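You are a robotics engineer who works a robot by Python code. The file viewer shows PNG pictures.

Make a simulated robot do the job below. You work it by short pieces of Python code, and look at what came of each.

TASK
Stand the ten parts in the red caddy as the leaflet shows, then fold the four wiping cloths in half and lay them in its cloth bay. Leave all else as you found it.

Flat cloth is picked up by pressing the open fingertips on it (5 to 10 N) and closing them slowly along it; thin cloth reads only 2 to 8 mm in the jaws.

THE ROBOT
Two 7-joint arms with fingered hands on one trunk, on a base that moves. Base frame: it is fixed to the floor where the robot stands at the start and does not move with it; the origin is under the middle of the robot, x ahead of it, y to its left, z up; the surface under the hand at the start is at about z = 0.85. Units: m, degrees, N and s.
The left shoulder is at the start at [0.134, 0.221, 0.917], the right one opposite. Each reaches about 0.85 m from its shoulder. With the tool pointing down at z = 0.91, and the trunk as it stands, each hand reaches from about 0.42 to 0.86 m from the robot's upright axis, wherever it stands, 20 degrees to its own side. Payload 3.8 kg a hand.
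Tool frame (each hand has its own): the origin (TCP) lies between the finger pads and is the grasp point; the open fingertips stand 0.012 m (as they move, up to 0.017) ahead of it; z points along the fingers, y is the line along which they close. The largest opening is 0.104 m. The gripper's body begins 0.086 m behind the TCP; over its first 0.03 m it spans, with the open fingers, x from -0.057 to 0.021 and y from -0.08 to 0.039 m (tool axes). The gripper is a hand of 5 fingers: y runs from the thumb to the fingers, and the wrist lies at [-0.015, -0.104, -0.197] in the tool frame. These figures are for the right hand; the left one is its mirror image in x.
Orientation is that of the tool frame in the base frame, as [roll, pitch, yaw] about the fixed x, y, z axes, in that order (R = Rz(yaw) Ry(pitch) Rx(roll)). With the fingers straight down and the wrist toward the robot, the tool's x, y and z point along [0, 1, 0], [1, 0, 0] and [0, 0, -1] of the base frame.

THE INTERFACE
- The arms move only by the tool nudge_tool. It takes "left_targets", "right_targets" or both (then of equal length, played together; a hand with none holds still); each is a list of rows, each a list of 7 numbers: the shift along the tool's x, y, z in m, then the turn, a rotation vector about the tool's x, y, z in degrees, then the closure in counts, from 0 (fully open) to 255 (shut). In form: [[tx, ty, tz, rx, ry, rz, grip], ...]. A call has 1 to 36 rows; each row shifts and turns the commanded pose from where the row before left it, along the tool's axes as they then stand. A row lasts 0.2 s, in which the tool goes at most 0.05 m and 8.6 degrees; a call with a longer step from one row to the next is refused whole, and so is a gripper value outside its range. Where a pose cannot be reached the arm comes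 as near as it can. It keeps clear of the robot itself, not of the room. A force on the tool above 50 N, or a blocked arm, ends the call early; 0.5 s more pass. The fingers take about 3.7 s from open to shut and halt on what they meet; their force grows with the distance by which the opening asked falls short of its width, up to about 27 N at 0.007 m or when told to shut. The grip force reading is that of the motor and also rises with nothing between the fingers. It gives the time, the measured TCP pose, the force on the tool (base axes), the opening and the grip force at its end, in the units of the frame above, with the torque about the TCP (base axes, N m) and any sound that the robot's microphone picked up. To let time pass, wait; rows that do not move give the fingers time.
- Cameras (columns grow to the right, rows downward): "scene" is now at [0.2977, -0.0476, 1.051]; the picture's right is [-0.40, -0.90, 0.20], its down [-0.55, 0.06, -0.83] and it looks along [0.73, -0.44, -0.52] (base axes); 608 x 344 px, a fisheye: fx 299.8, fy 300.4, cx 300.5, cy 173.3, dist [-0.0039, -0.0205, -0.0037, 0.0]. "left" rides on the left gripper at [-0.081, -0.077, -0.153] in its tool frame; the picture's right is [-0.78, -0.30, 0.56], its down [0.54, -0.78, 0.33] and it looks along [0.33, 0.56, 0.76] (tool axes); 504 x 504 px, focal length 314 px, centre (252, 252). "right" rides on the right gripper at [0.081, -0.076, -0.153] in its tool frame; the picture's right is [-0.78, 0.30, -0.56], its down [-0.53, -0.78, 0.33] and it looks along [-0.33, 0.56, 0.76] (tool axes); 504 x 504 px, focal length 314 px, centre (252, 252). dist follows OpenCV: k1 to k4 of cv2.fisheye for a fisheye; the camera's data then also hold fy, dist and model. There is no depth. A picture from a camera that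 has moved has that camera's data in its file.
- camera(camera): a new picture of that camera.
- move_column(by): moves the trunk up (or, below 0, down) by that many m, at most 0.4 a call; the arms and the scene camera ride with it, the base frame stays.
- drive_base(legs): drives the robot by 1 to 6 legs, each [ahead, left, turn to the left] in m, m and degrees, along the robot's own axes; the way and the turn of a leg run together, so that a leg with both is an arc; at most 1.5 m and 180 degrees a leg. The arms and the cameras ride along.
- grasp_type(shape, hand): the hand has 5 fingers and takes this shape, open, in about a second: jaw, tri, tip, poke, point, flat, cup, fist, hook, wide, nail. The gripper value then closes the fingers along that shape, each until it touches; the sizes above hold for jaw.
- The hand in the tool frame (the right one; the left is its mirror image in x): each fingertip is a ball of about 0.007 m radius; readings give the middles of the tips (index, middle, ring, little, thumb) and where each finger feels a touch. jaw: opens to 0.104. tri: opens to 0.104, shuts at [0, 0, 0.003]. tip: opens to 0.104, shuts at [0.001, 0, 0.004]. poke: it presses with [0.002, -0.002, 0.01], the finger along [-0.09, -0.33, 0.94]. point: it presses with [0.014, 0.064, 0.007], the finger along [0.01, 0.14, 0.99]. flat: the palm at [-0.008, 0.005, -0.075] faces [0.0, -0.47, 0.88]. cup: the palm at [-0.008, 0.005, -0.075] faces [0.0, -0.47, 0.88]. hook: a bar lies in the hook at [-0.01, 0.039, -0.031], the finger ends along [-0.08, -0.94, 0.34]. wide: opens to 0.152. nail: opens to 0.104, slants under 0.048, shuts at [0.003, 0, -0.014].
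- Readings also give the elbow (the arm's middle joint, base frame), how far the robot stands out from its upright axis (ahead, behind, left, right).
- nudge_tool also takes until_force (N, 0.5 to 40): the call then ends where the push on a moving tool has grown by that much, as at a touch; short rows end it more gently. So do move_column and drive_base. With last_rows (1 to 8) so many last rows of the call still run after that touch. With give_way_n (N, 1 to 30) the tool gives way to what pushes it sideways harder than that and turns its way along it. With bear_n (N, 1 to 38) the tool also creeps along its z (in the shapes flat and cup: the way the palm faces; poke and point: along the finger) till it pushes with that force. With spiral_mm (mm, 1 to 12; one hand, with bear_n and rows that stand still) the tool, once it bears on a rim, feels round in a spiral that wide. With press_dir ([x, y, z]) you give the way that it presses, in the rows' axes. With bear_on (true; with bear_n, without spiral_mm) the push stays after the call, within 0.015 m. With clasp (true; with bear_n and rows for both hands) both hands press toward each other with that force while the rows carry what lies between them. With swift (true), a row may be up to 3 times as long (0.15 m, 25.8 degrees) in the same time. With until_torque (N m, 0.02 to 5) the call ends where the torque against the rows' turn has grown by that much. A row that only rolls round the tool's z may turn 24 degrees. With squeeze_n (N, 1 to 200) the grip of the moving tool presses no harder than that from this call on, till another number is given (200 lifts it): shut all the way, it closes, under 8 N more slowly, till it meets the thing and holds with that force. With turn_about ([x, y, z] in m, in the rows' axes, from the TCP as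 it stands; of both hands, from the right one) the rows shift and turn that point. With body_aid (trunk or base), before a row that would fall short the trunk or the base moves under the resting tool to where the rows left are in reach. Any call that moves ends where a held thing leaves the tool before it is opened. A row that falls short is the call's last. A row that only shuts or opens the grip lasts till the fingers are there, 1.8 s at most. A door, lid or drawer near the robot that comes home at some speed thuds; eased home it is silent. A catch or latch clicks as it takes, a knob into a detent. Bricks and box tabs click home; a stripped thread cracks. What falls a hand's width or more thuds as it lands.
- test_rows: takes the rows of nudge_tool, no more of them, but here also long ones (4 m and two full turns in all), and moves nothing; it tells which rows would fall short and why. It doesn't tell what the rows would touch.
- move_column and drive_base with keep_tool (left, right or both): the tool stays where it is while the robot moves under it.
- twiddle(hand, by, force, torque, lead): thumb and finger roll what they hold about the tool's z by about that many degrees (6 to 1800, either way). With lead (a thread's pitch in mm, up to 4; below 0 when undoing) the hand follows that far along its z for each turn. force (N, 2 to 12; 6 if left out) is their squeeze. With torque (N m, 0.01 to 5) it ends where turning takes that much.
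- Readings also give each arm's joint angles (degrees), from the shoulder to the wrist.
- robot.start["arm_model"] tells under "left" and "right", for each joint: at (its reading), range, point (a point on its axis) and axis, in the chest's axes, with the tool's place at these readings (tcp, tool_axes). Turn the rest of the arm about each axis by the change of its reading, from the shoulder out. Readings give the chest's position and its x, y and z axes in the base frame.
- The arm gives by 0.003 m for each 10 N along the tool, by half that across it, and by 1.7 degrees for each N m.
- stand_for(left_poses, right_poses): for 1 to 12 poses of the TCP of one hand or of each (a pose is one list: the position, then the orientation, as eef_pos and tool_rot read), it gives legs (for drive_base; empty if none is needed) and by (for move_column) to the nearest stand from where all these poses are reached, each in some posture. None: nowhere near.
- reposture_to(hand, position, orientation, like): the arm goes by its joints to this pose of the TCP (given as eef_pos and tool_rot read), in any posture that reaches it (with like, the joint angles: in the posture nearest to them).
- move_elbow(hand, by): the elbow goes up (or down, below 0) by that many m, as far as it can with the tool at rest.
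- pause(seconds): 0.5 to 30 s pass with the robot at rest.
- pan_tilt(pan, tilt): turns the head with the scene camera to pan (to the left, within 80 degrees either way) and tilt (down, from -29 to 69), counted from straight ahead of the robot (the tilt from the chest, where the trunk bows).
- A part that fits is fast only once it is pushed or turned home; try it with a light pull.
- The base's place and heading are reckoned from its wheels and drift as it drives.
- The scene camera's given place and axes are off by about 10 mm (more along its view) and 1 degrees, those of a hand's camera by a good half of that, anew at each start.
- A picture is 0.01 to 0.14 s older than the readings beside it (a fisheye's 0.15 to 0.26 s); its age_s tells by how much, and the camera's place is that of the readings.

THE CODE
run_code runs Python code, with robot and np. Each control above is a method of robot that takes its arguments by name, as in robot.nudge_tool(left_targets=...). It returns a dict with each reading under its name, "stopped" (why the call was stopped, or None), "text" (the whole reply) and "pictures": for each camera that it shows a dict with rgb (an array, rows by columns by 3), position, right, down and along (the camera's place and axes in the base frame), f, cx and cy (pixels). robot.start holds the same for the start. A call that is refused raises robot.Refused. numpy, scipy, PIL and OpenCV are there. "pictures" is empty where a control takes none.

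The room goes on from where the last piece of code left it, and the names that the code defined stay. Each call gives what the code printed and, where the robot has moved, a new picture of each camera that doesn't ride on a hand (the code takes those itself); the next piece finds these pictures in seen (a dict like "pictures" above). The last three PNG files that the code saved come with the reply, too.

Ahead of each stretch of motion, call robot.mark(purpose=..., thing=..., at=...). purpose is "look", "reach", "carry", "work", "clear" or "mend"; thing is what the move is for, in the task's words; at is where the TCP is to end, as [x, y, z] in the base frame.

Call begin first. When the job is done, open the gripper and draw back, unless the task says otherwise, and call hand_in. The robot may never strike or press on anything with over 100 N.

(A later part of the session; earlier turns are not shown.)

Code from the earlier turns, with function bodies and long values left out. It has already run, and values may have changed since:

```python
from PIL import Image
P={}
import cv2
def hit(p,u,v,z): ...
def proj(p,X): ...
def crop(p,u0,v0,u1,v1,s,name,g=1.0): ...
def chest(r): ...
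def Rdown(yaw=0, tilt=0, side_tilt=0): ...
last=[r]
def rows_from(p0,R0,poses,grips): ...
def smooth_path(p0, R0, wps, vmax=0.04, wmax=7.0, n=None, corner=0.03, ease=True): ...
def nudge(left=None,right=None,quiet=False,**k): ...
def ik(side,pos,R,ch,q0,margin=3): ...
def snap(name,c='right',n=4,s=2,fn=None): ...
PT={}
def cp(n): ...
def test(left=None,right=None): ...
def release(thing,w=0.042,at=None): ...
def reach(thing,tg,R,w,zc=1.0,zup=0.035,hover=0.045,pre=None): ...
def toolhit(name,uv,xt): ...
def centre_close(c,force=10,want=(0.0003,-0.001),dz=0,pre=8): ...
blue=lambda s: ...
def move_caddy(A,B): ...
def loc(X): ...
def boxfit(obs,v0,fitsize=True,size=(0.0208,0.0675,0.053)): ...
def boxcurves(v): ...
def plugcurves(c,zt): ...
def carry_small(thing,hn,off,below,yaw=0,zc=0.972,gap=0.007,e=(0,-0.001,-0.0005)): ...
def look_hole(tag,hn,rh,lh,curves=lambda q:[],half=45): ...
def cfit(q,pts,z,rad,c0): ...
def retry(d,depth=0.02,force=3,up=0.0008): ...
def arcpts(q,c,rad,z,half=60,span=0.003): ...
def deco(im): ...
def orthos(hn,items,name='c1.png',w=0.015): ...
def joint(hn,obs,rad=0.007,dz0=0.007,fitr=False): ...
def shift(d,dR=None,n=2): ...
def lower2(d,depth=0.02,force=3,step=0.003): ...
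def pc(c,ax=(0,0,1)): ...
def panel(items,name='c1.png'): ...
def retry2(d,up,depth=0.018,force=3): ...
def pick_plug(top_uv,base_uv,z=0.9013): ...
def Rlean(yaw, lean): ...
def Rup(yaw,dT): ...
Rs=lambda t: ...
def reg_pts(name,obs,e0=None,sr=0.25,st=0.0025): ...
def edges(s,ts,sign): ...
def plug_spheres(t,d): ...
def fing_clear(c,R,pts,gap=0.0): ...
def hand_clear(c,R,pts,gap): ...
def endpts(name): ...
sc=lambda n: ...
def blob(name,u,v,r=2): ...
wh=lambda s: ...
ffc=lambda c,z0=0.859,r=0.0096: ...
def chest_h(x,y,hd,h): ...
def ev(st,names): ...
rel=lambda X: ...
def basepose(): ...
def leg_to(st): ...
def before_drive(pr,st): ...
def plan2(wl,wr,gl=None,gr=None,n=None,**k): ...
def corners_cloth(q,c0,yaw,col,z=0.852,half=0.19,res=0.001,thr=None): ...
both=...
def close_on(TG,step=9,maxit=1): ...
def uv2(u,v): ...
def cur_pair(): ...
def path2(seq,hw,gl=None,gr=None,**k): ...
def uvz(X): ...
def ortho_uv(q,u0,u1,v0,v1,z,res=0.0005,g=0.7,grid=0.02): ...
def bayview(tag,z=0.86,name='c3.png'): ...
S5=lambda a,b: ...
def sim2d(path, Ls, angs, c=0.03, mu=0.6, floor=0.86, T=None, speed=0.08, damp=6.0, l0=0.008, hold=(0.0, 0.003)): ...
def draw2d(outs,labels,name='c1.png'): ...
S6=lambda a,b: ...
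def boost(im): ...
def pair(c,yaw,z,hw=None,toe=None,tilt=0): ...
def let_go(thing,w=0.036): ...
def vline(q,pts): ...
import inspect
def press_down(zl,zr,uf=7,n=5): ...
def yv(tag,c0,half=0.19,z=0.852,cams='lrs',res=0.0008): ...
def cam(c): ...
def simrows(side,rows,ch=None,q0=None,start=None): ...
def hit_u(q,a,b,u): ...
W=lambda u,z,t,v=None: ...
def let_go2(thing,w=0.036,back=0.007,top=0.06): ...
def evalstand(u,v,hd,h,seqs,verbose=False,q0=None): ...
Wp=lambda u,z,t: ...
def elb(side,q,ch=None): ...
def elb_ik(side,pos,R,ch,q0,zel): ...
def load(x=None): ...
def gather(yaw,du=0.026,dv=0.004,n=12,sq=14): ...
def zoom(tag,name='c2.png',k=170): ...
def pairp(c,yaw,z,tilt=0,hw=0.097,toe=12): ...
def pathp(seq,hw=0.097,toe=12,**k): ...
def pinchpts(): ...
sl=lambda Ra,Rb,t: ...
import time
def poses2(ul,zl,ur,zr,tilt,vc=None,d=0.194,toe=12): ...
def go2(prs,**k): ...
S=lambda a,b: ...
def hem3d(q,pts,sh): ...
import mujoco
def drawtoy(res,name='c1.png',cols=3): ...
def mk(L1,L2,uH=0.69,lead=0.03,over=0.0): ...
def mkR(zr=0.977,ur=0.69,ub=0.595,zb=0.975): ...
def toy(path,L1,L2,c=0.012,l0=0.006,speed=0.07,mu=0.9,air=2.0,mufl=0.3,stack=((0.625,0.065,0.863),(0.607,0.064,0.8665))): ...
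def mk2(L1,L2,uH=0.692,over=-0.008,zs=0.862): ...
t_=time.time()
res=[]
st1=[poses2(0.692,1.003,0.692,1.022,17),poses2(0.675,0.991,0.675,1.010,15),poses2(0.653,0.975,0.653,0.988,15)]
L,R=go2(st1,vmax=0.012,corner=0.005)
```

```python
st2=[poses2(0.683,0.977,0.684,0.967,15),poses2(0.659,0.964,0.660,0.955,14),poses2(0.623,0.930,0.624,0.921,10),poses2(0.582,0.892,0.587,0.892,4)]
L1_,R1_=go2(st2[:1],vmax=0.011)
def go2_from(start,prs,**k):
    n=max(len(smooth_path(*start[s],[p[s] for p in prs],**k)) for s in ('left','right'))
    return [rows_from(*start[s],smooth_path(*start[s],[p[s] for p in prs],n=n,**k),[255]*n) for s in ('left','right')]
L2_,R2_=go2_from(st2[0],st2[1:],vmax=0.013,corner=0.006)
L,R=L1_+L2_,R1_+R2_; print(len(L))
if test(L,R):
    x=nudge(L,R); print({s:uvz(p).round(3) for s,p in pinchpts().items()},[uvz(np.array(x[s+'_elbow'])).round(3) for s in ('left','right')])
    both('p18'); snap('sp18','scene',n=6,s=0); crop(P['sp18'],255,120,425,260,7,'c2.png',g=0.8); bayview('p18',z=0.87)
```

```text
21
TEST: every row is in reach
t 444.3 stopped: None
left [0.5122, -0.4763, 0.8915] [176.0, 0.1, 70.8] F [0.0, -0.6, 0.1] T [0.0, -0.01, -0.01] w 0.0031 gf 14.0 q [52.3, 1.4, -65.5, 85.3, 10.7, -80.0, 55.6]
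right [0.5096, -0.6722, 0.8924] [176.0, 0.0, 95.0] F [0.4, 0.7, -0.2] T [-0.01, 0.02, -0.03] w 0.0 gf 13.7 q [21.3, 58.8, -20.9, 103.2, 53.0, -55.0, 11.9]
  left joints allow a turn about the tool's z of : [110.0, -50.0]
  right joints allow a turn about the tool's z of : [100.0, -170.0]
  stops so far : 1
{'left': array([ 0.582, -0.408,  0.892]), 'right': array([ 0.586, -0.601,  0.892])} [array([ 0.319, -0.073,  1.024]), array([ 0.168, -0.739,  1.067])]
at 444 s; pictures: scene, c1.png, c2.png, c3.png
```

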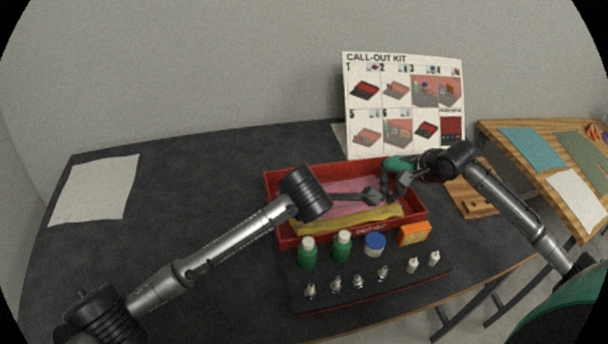

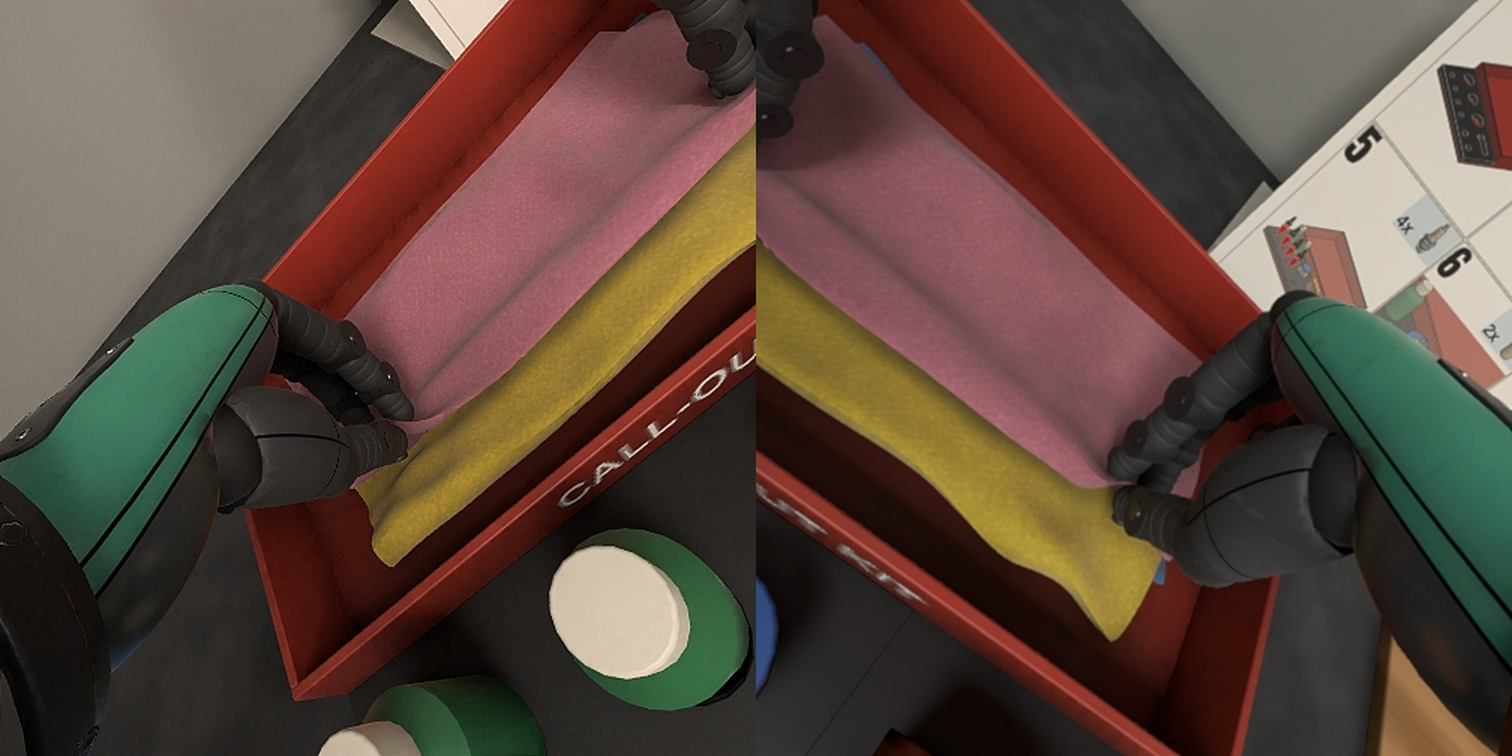

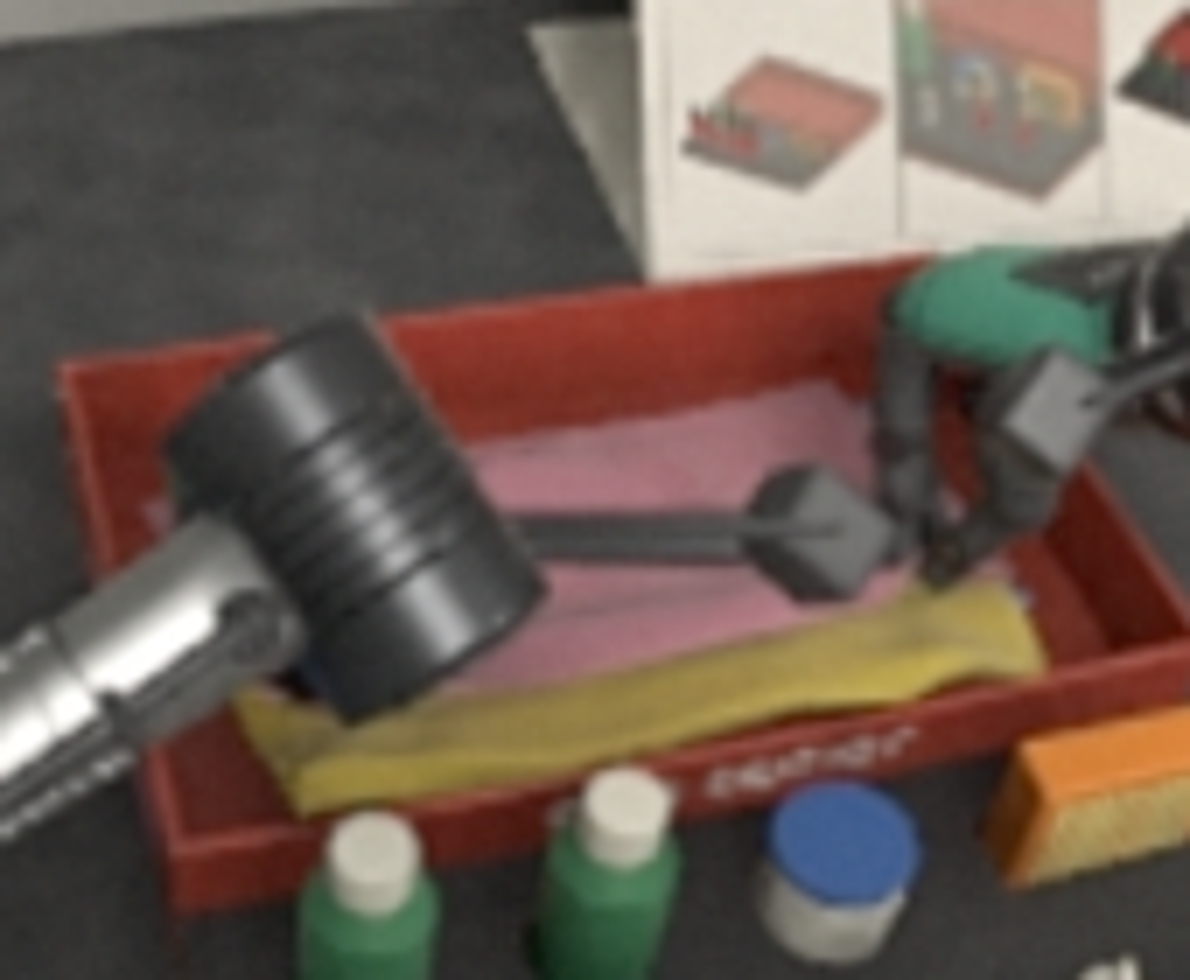

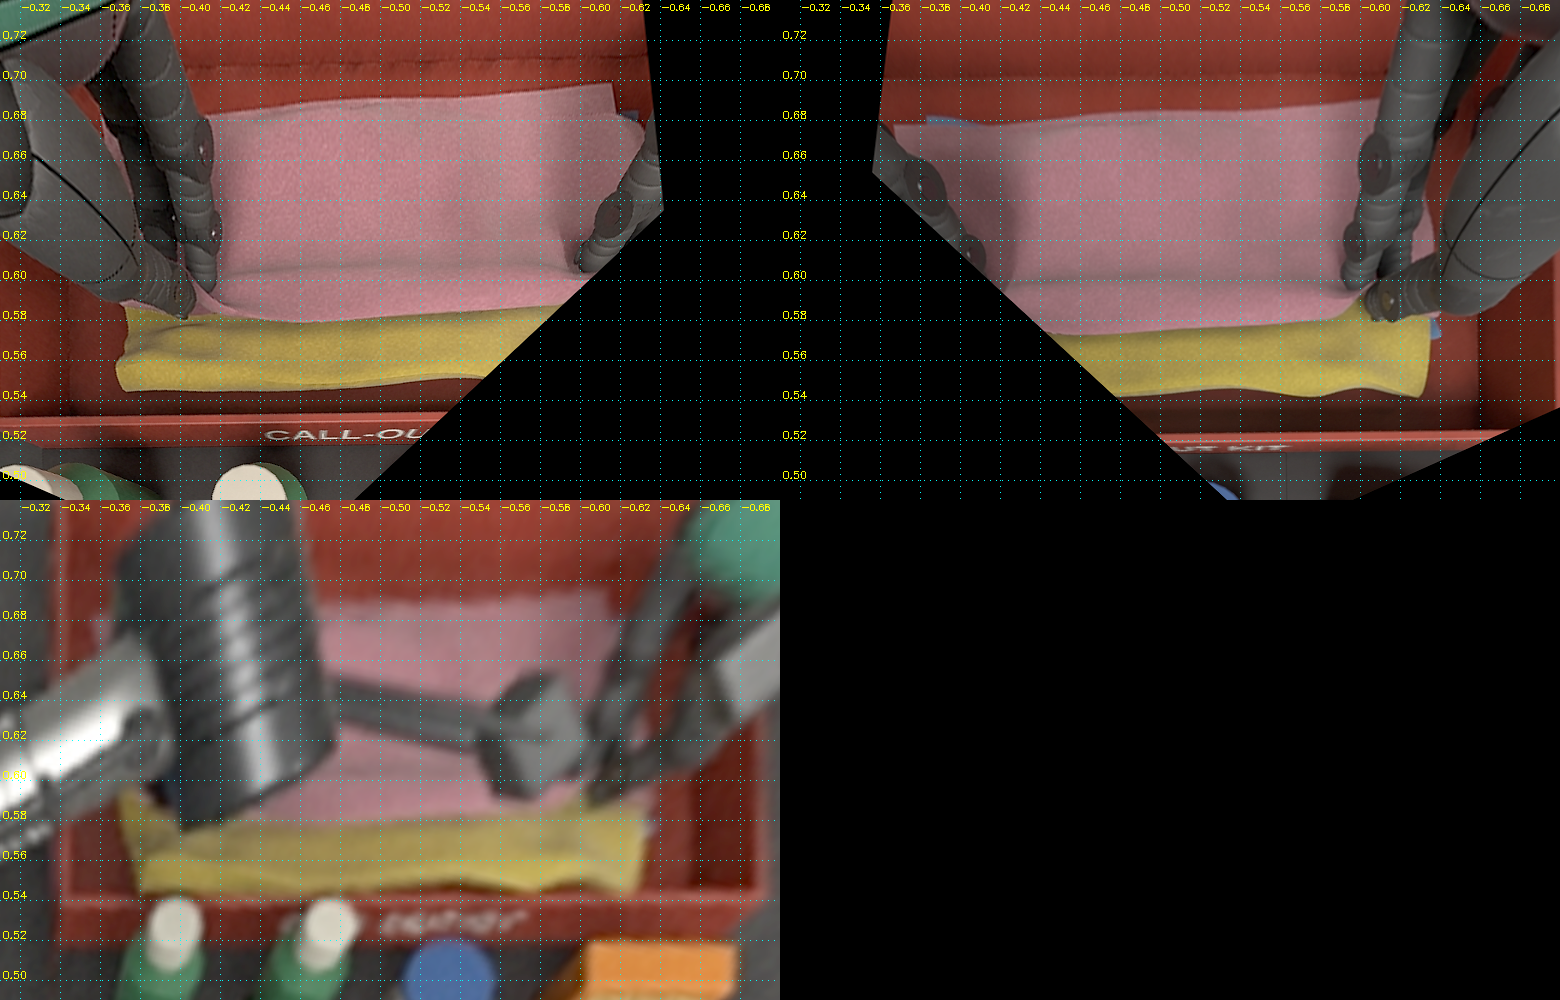

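```python
snap('lp18','left',n=10,s=0); snap('rp18','right',n=10,s=0)
def enh(a,lo=None,hi=None,sig=12):
    a=a.astype(np.float32); g=a.mean(2); bl=cv2.GaussianBlur(g,(0,0),sig); d=cv2.GaussianBlur(g,(0,0),1.2)-bl
    return np.clip(a*1.3+d[...,None]*4,0,255).astype(np.uint8)
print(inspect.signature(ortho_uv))
ims=[enh(ortho_uv(cp(c+'p18'),0.56,0.72,-0.66,-0.34,0.872,res=0.00025,g=0)) if False else enh(ortho_uv(cp(c+'p18'),0.56,0.72,-0.66,-0.34,0.872,0.00025)) for c in 'lr']
Image.fromarray(np.vstack(ims)).save('c1.png')
a=Image.fromarray(enh(P['lp18']['rgb'])[0:200,300:504]).resize((714,700),Image.LANCZOS); b=Image.fromarray(enh(P['rp18']['rgb'])[0:200,0:204]).resize((714,700),Image.LANCZOS)
Image.fromarray(np.hstack([np.array(a),np.array(b)])).save('c2.png')
```

```text
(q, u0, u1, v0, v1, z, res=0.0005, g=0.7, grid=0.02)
at 444 s; pictures: c1.png, c2.png
```

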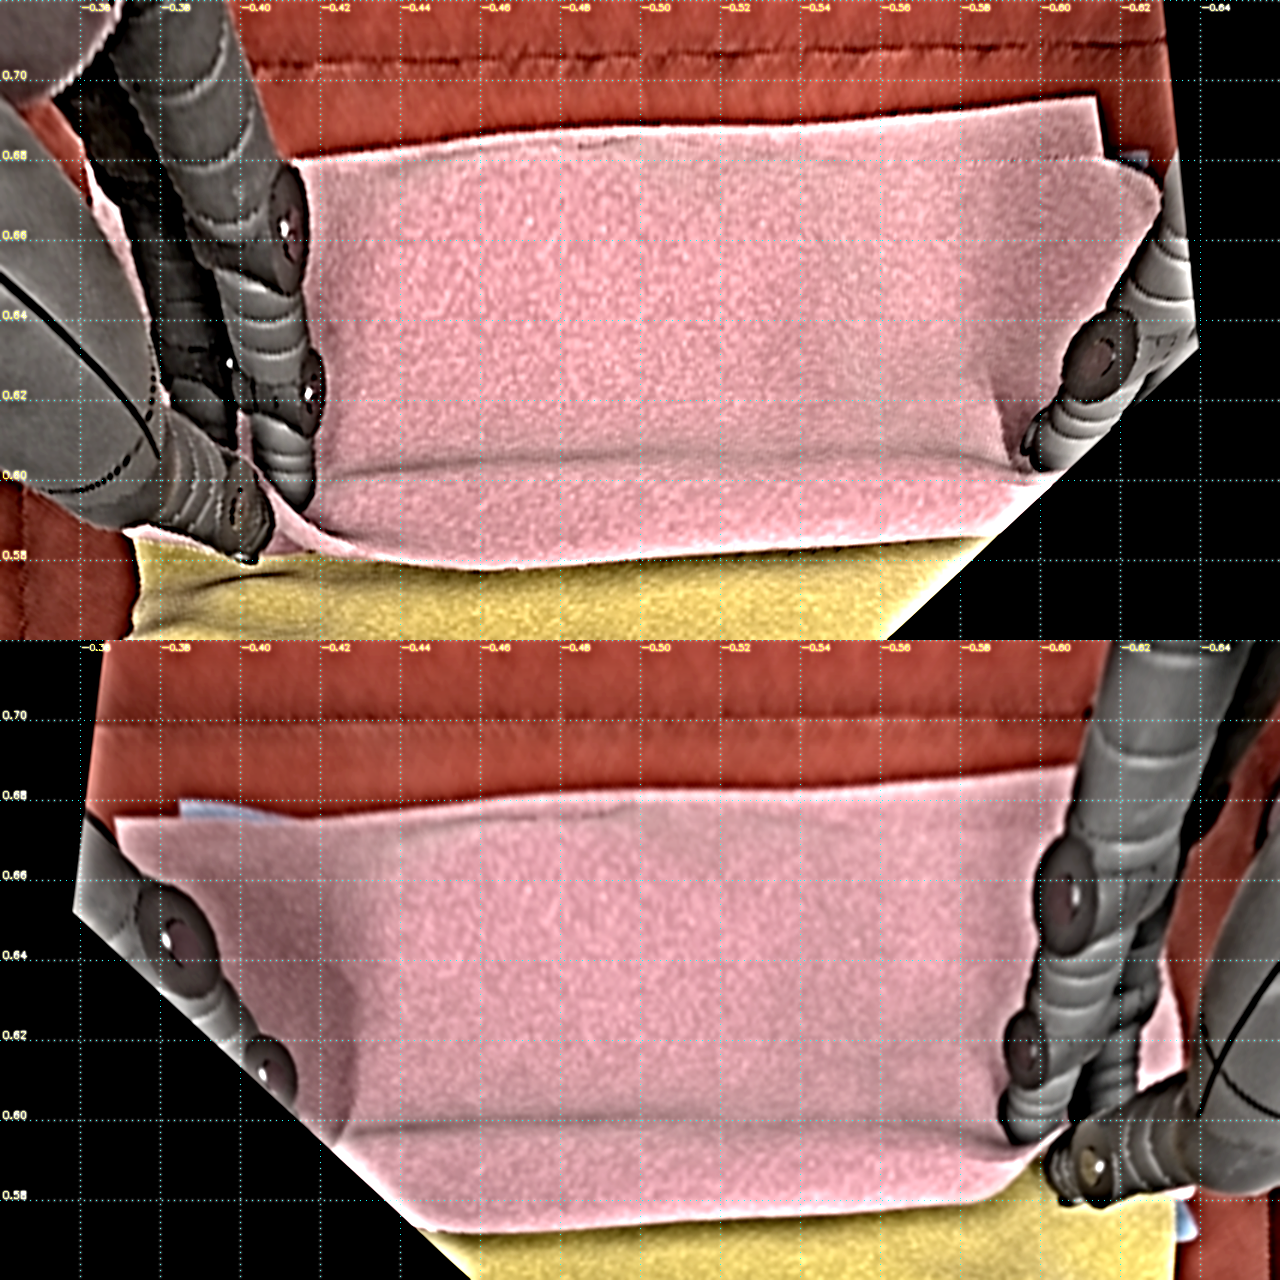

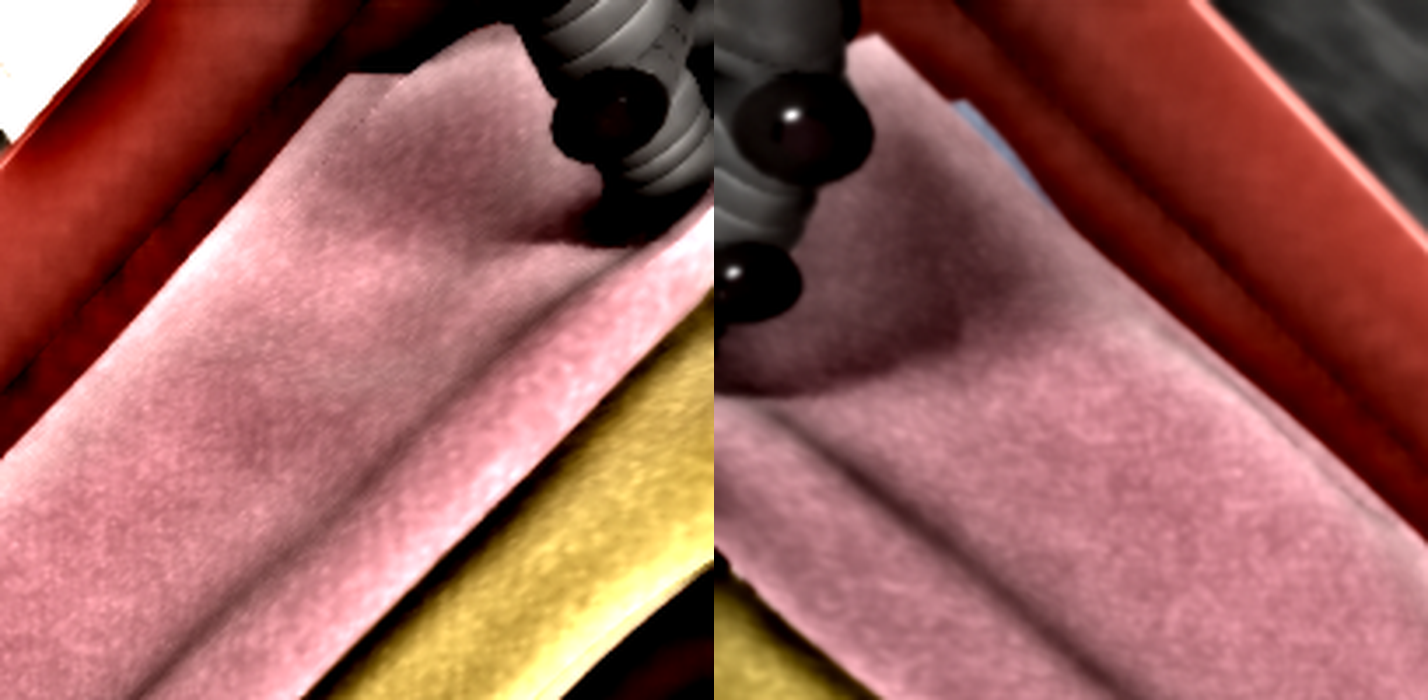

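```python
x=let_go2('pink wiping cloth',back=0.004,top=0.075)
both('p19'); snap('sp19','scene',n=6,s=0); crop(P['sp19'],255,130,455,330,5,'c2.png',g=0.8); bayview('p19',z=0.873)
```

```text
t 447.8 stopped: None
left [0.5081, -0.4752, 0.9663] [176.0, 0.1, 70.8] F [-0.1, 0.2, -0.6] T [-0.04, -0.06, -0.01] w 0.0344 gf 0.1 q [57.7, 0.3, -61.6, 90.5, 15.1, -89.3, 53.5]
right [0.5059, -0.6717, 0.9675] [176.0, -0.1, 95.0] F [0.2, -0.1, -0.1] T [0.01, 0.02, -0.01] w 0.0347 gf 0.0 q [26.4, 62.5, -17.4, 108.2, 58.5, -63.7, 13.5]
  left joints allow a turn about the tool's z of : [120.0, -50.0]
  right joints allow a turn about the tool's z of : [80.0, -170.0]
  stops so far : 1
at 448 s; pictures: scene, c1.png, c2.png, c3.png
```

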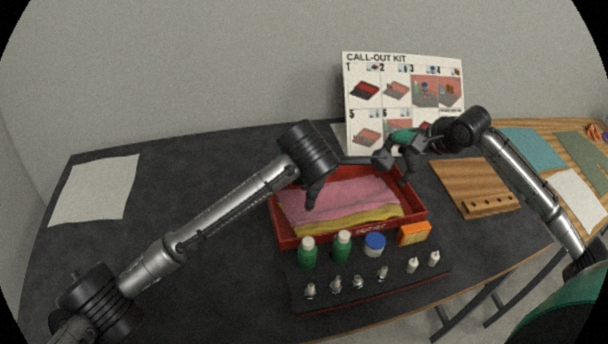

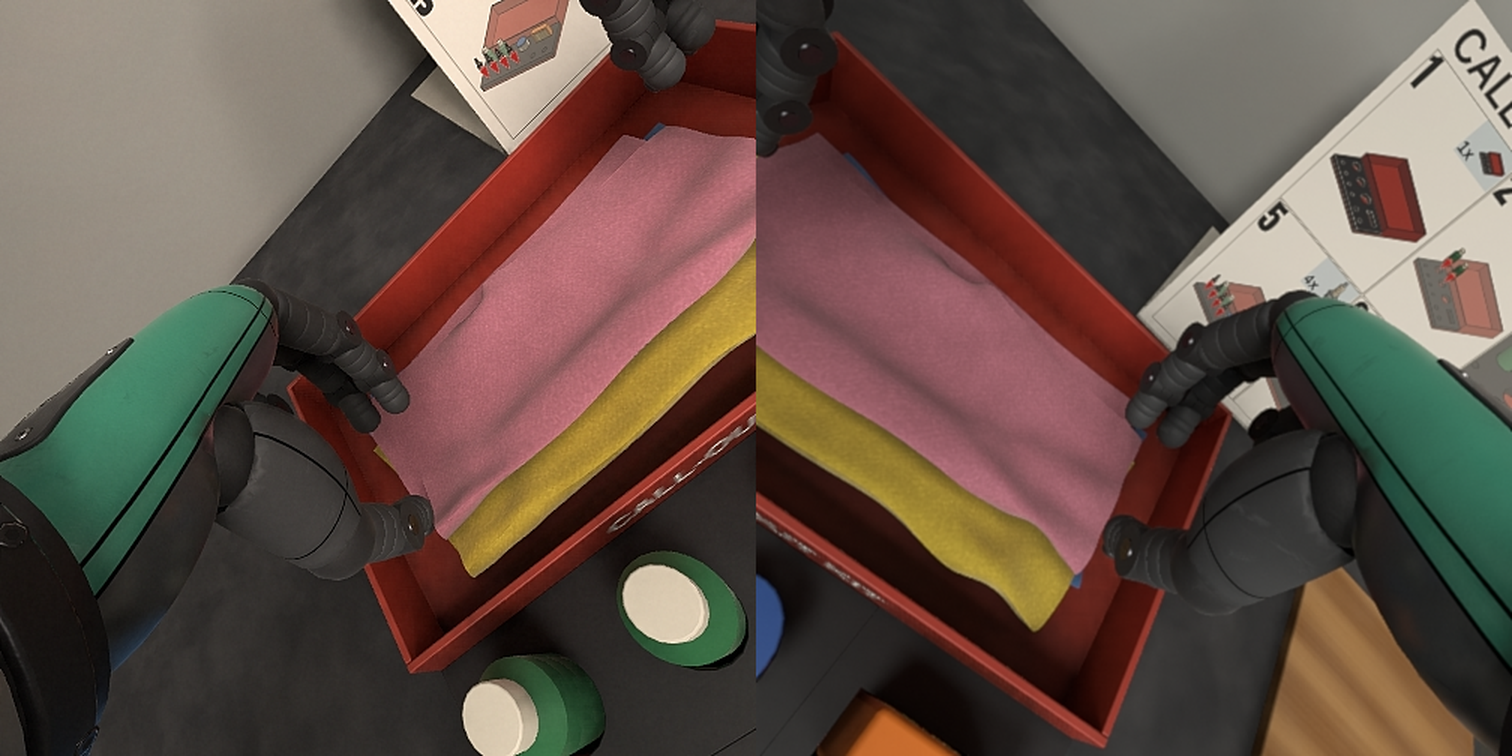

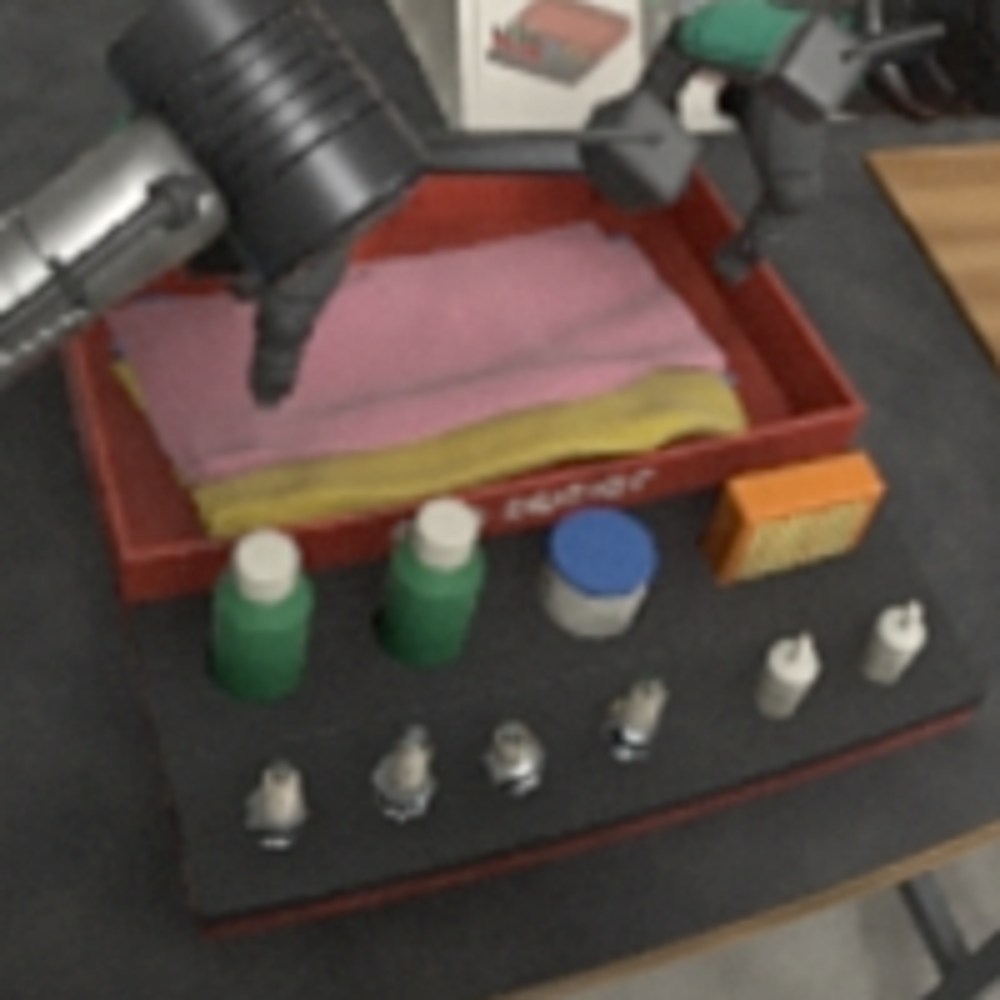

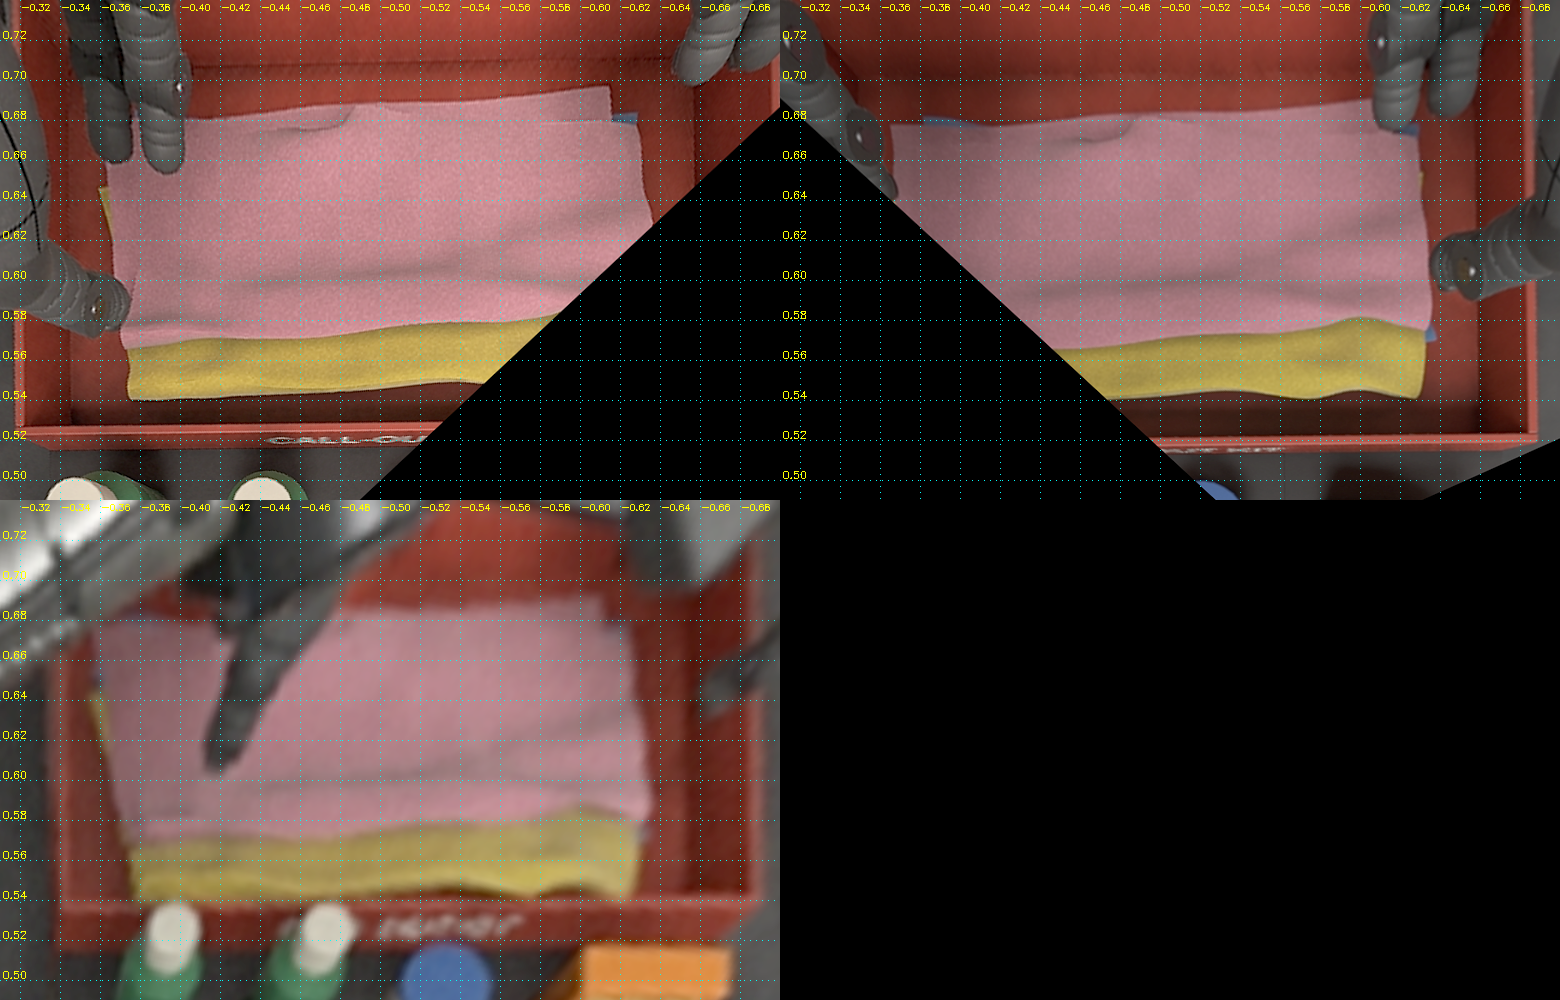

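```python
snap('sp19','scene',n=16,s=0)
def cr(q,b=(295,255,445,315),s=9):
    a=q['rgb'][b[1]:b[3],b[0]:b[2]].astype(float)/255
    return np.array(Image.fromarray((np.clip(a*1.2,0,1)**0.75*255).astype(np.uint8)).resize(((b[2]-b[0])*s,(b[3]-b[1])*s),Image.BICUBIC))
Image.fromarray(np.vstack([cr(P['sp0']),cr(P['sp19'])])).save('c1.png')
print([ (k,uvz(np.array(PT[k])).round(4).tolist()) for k in PT if not k.startswith('sift') and not k.startswith('old')][:60])
print([k for k in P if k.startswith('s')][-40:])
```

```text
[('b1', [0.4794, -0.3779, 0.8762]), ('b2', [0.4787, -0.4438, 0.8765]), ('oil', [0.4781, -0.5175, 0.8769]), ('s1', [0.4114, -0.3675, 0.8768]), ('s2', [0.411, -0.4135, 0.877]), ('s3', [0.4106, -0.4594, 0.8772]), ('s4', [0.4103, -0.5052, 0.8773]), ('f1', [0.4097, -0.5709, 0.8774]), ('f2', [0.4093, -0.6224, 0.8777]), ('bot1', [0.6886, -0.8741, 0.9417]), ('bot2', [0.5574, -0.9806, 0.9417]), ('oilT', [0.5704, -0.8757, 0.8978]), ('ff1', [0.6312, -0.8452, 0.9118]), ('ff2', [0.6073, -1.0114, 0.9111]), ('p2', [0.5198, -0.8852, 0.9169]), ('p3', [0.5149, -0.9348, 0.9165]), ('p4', [0.5102, -0.9846, 0.9162]), ('aBL', [0.6735, -0.9407, 0.9115]), ('aBR', [0.677, -0.9606, 0.9114]), ('aFR', [0.6114, -0.9725, 0.9146]), ('aFL', [0.6072, -0.9524, 0.9144]), ('aFLb', [0.6087, -0.953, 0.8606]), ('wBL', [0.7261, -0.8148, 0.8601]), ('wBR', [0.7056, -1.0434, 0.8574]), ('wFR', [0.4768, -1.0215, 0.8583]), ('rBR', [0.528, -1.0116, 0.8713]), ('rFR', [0.4882, -1.0078, 0.8729]), ('cBR', [0.7175, -0.6653, 0.9023]), ('cFR', [0.514, -0.664, 0.9031]), ('cFL', [0.5178, -0.334, 0.8986]), ('cBL', [0.7174, -0.3383, 0.9073]), ('blueBR', [0.6213, -0.2794, 0.8544]), ('blueFR', [0.3604, -0.2815, 0.8509]), ('blueFL', [0.3552, -0.0205, 0.8511]), ('p1', [0.5245, -0.8364, 0.917]), ('rFL', [0.5091, -0.8075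, 0.8687]), ('lBR', [0.7595, -0.9959, 0.853]), ('sl0', [0.4898, -0.5707, 0.8769]), ('sl1', [0.4892, -0.6411, 0.8769]), ('sl2', [0.4647, -0.6409, 0.8769]), ('sl3', [0.4653, -0.5705, 0.8769])]
['s10c', 's11c', 's12c', 's13c', 's15c', 's16c', 's18c', 's19c', 's20c', 'sy0', 'sy2', 'sy4', 'sy5', 'sy6', 'sy8', 'sy9', 'sy11', 'sy12', 'sy13', 'sy14', 'sy15', 'sy16', 'sp0', 'sp1', 'sp2', 'sp3', 'sp4', 'sp5', 'sp7', 'sp8', 'sp9', 'sp11', 'sp12', 'sp13', 'sp14', 'sp15', 'sp16', 'sp17', 'sp18', 'sp19']
at 448 s; pictures: c1.png
```

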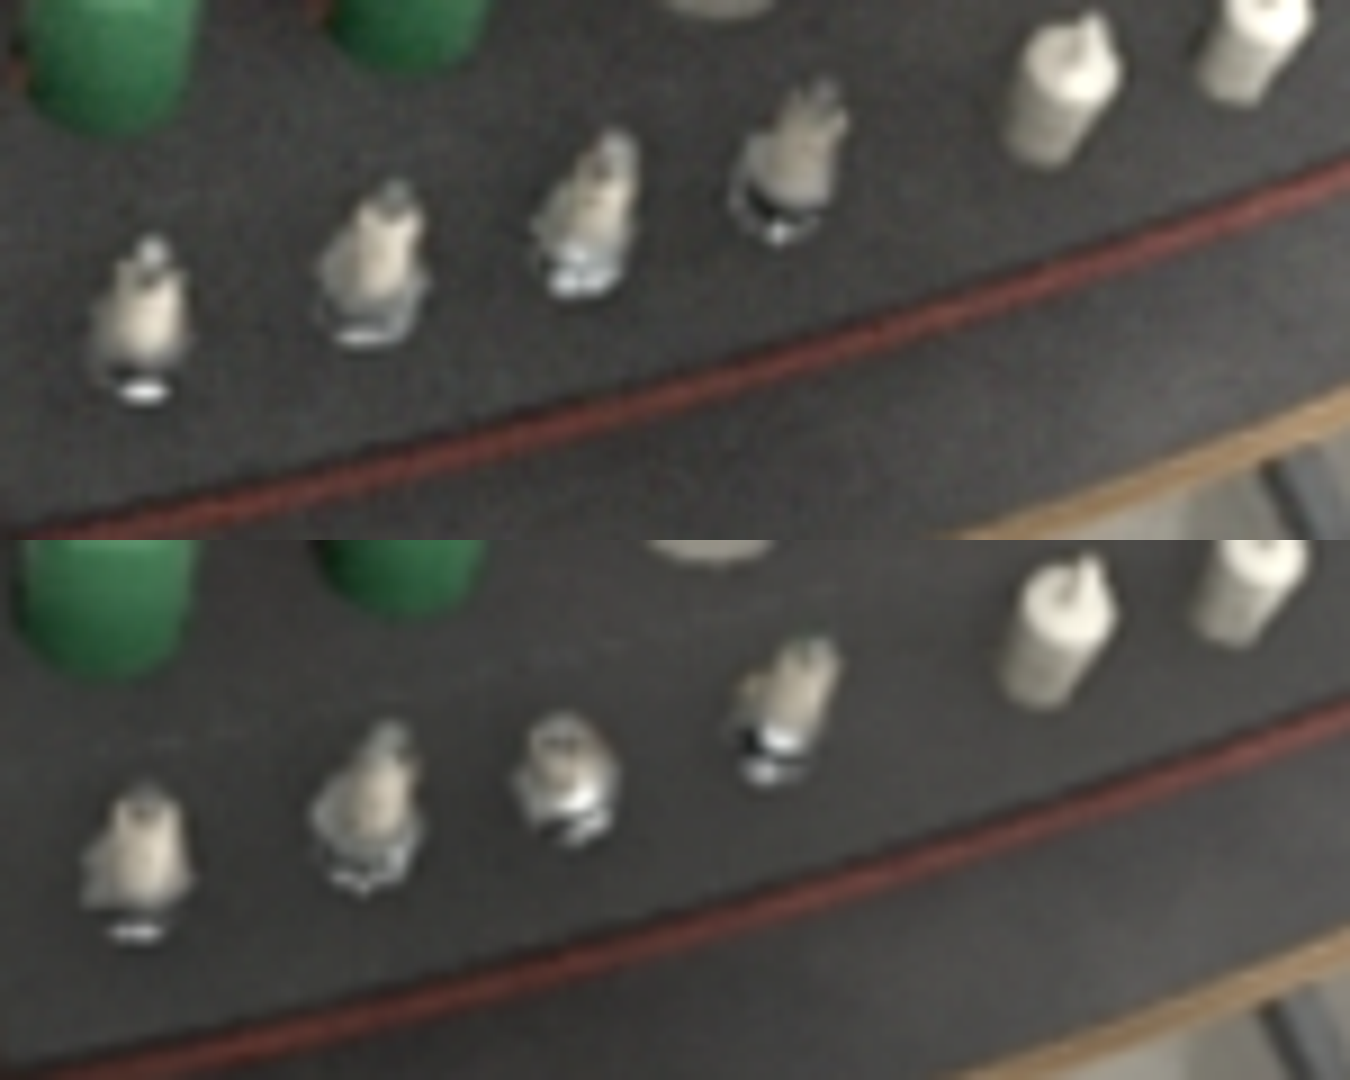

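```python
def ov(q,b,s):
    im=np.ascontiguousarray(cr(q,b,s))
    for k in ('s1','s2','s3','s4','f1','f2'):
        h=np.array(PT[k])+[0,-0.003,0]; pts=[]
        for z in (0.877,0.90,0.92):
            uv=proj(q,np.r_[h[:2],z]); pts.append((int((uv[0]-b[0]+0.5)*s),int((uv[1]-b[1]+0.5)*s)))
        cv2.line(im,pts[0],pts[2],(0,255,255),1)
        for p in pts: cv2.circle(im,p,3,(255,0,0),-1)
    return im
Image.fromarray(np.vstack([ov(cp('sp0'),(295,250,445,310),9),ov(cp('sp19'),(295,250,445,310),9)])).save('c1.png')
Image.fromarray(np.vstack([ov(cp('sp11'),(305,200,485,270),7),ov(cp('sy16'),(255,235,405,295),9)[:,:1260]])).save('c2.png')
print(uvz(np.array(P['sp19']['position'])),uvz(np.array(P['sp11']['position'])),uvz(np.array(P['sy16']['position'])))
```

```text
[ 0.1928 -0.2952  1.3456] [ 0.2449 -0.295   1.2132] [ 0.1475 -0.3662  1.3445]
at 448 s; pictures: c1.png, c2.png
```

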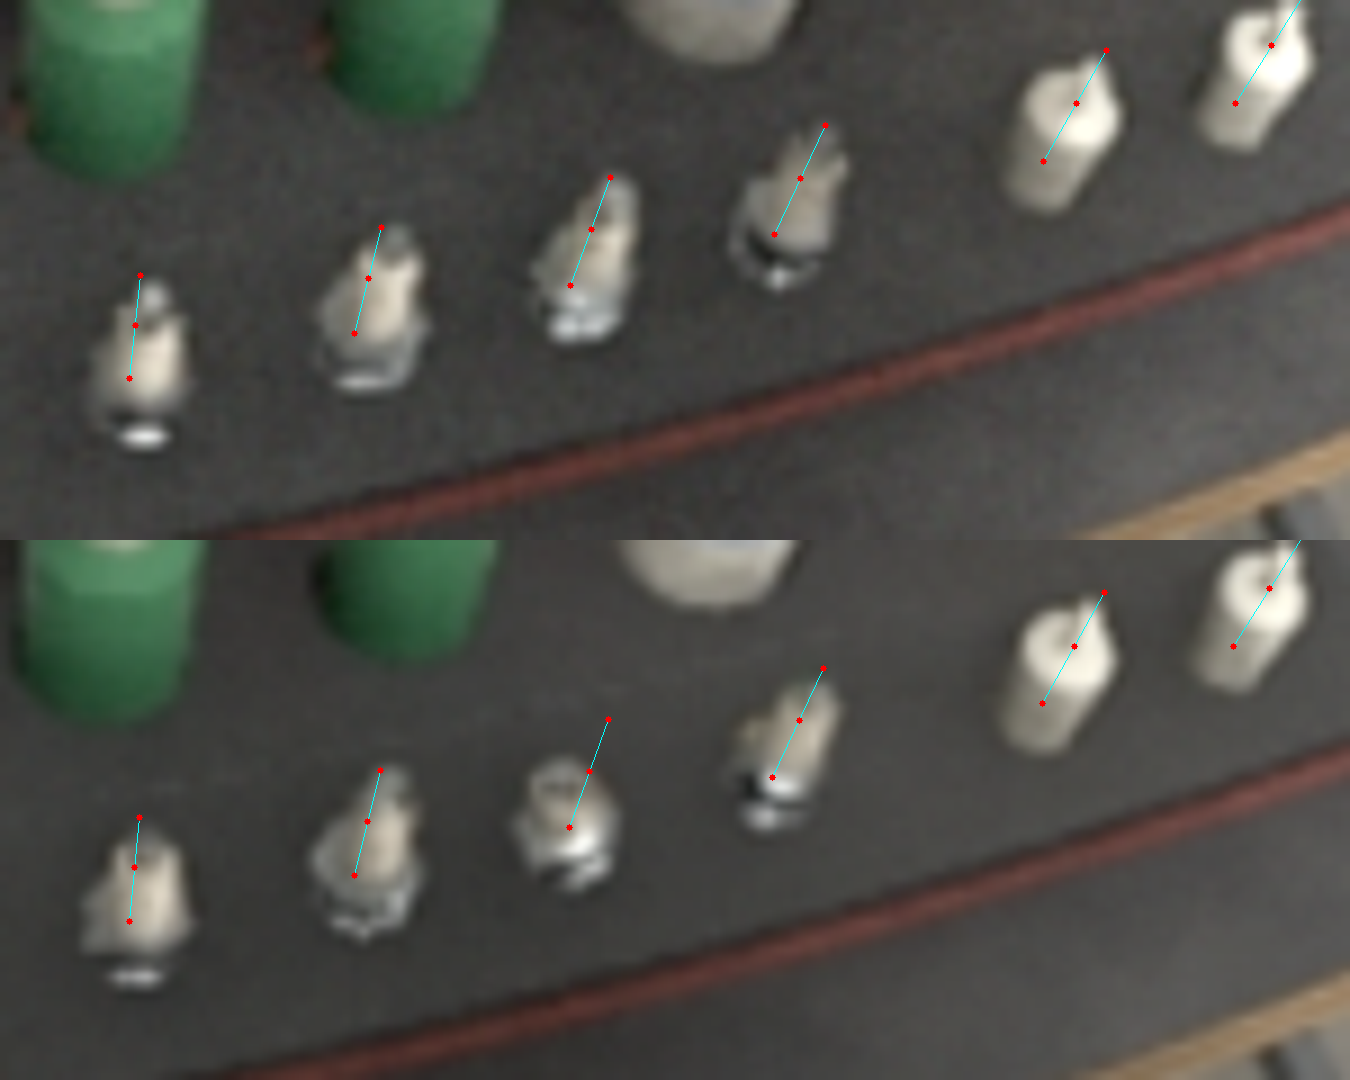

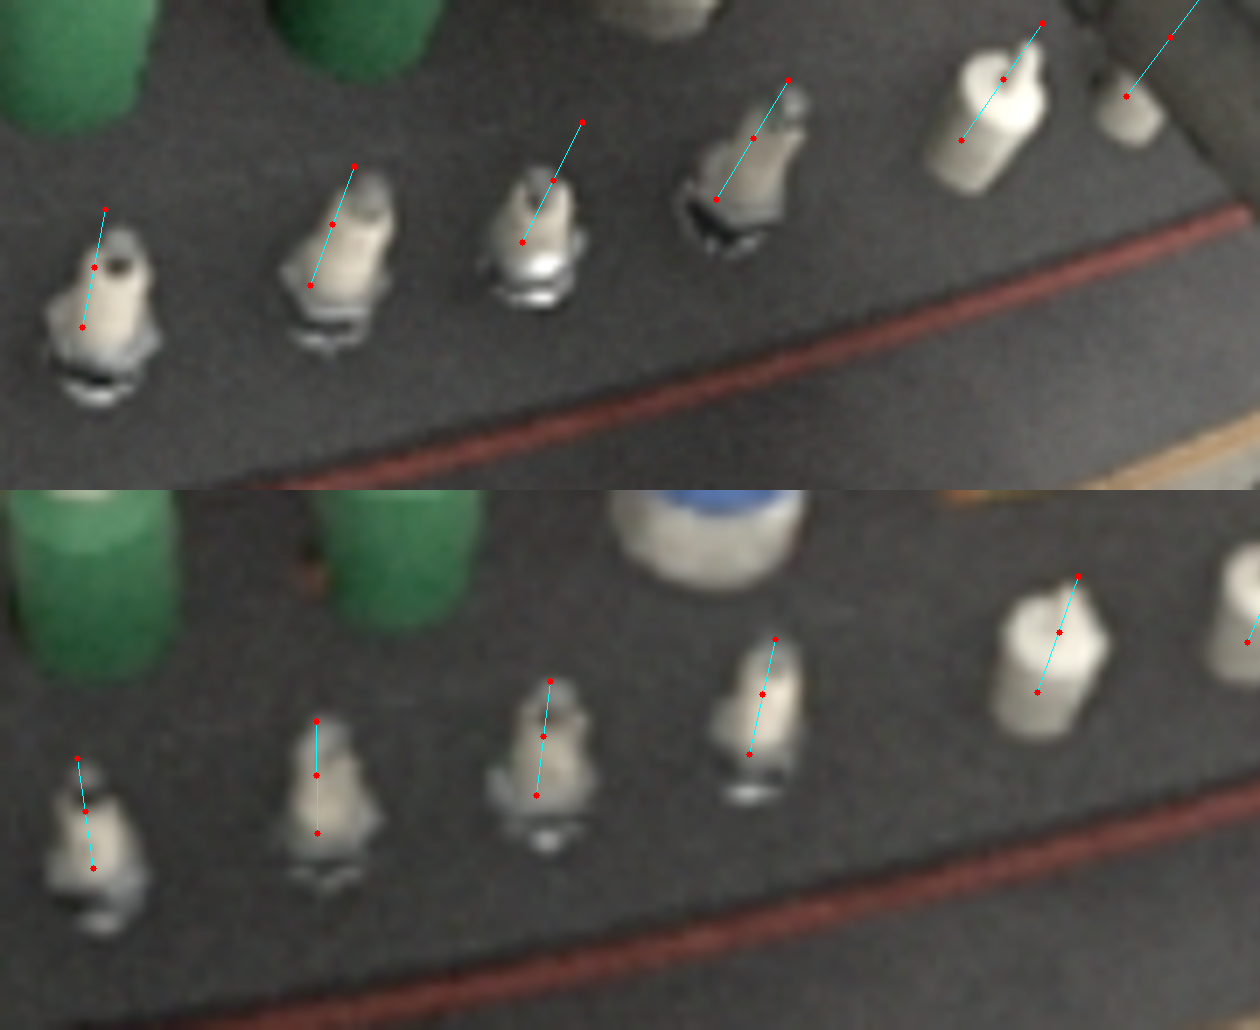

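```python
qs=cp('sp19'); b=(295,250,445,310)
U_=lambda a,c:(b[0]+a/9-0.5,b[1]+c/9-0.5)
for nm,q,pts in (('before',cp('sp0'),[(152,290),(397,236),(620,186),(828,138)]),('after',qs,[(142,835-540),(392,776-540),(562,772-540),(818,688-540)])):
    print(nm,[(uvz(hit(q,*U_(a,c),0.917))-uvz(np.array(PT[k])))[:2].round(4).tolist() for (a,c),k in zip(pts,('s1','s2','s3','s4'))])
h3=np.array(PT['s3'])+[0,-0.003,0]
for s in ('right','left'):
  for hd in (5,-20,-45):
    for tl in (0,-10):
        R_=Rdown(hd,tl); p=np.r_[h3[:2],0.917]-np.r_[R_[:2,1],0]*0.03
        q,er,a=ik(s,p,R_,chest(last[0]),last[0][s+'_joint angles']); print(s,hd,tl,q.round(0),round(er*1000,1),round(a,1),elb(s,q).round(2))
```

```text
before [[-0.0015, -0.0049], [-0.0005, -0.0062], [-0.0003, -0.0054], [-0.001, -0.0039]]
after [[-0.0016, -0.0031], [0.0003, -0.0057], [-0.0066, 0.0086], [-0.0021, -0.0016]]
right 5 0 [ -5.  48.  -6. 141.  39. -83.  27.] 31.0 7.7 [ 0.09 -0.71  1.01]
right 5 -10 [  7.  56. -17. 141.  44. -89.  37.] 13.8 3.8 [ 0.13 -0.73  1.04]
right -20 0 [   4.   27.  -24.  141.    0. -109.   44.] 31.8 7.8 [ 0.12 -0.62  0.95]
right -20 -10 [  11.   40.  -24.  141.   23. -110.   56.] 15.5 4.2 [ 0.15 -0.67  0.99]
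right -45 0 [  71.   52.  -91.  141.   37. -112.  122.] 10.1 2.8 [ 0.28 -0.71  1.13]
right -45 -10 [  44.   55.  -59.  141.   36. -112.  106.] 4.1 1.1 [ 0.23 -0.72  1.07]
left 5 0 [  27.  -20.  -69.   95.  -25. -112.   71.] 3.6 1.8 [ 0.2  -0.18  0.97]
left 5 -10 [  61.  -13.  -82.   91.   29. -112.  101.] 0.0 0.0 [ 0.33 -0.15  1.06]
left -20 0 [  46.   -5.  -77.  106.    6. -105.   69.] 0.0 0.0 [ 0.29 -0.11  1.  ]
left -20 -10 [  47.   -8.  -72.  100.   15. -107.   66.] 0.0 0.0 [ 0.29 -0.12  1.01]
left -45 0 [ 49.   5. -75. 112.  19. -89.  49.] 0.0 0.0 [ 0.3  -0.06  1.01]
left -45 -10 [ 50.  -1. -71. 105.  27. -96.  45.] 0.0 0.0 [ 0.31 -0.08  1.01]
at 448 s; pictures: none, as the robot has not moved
```

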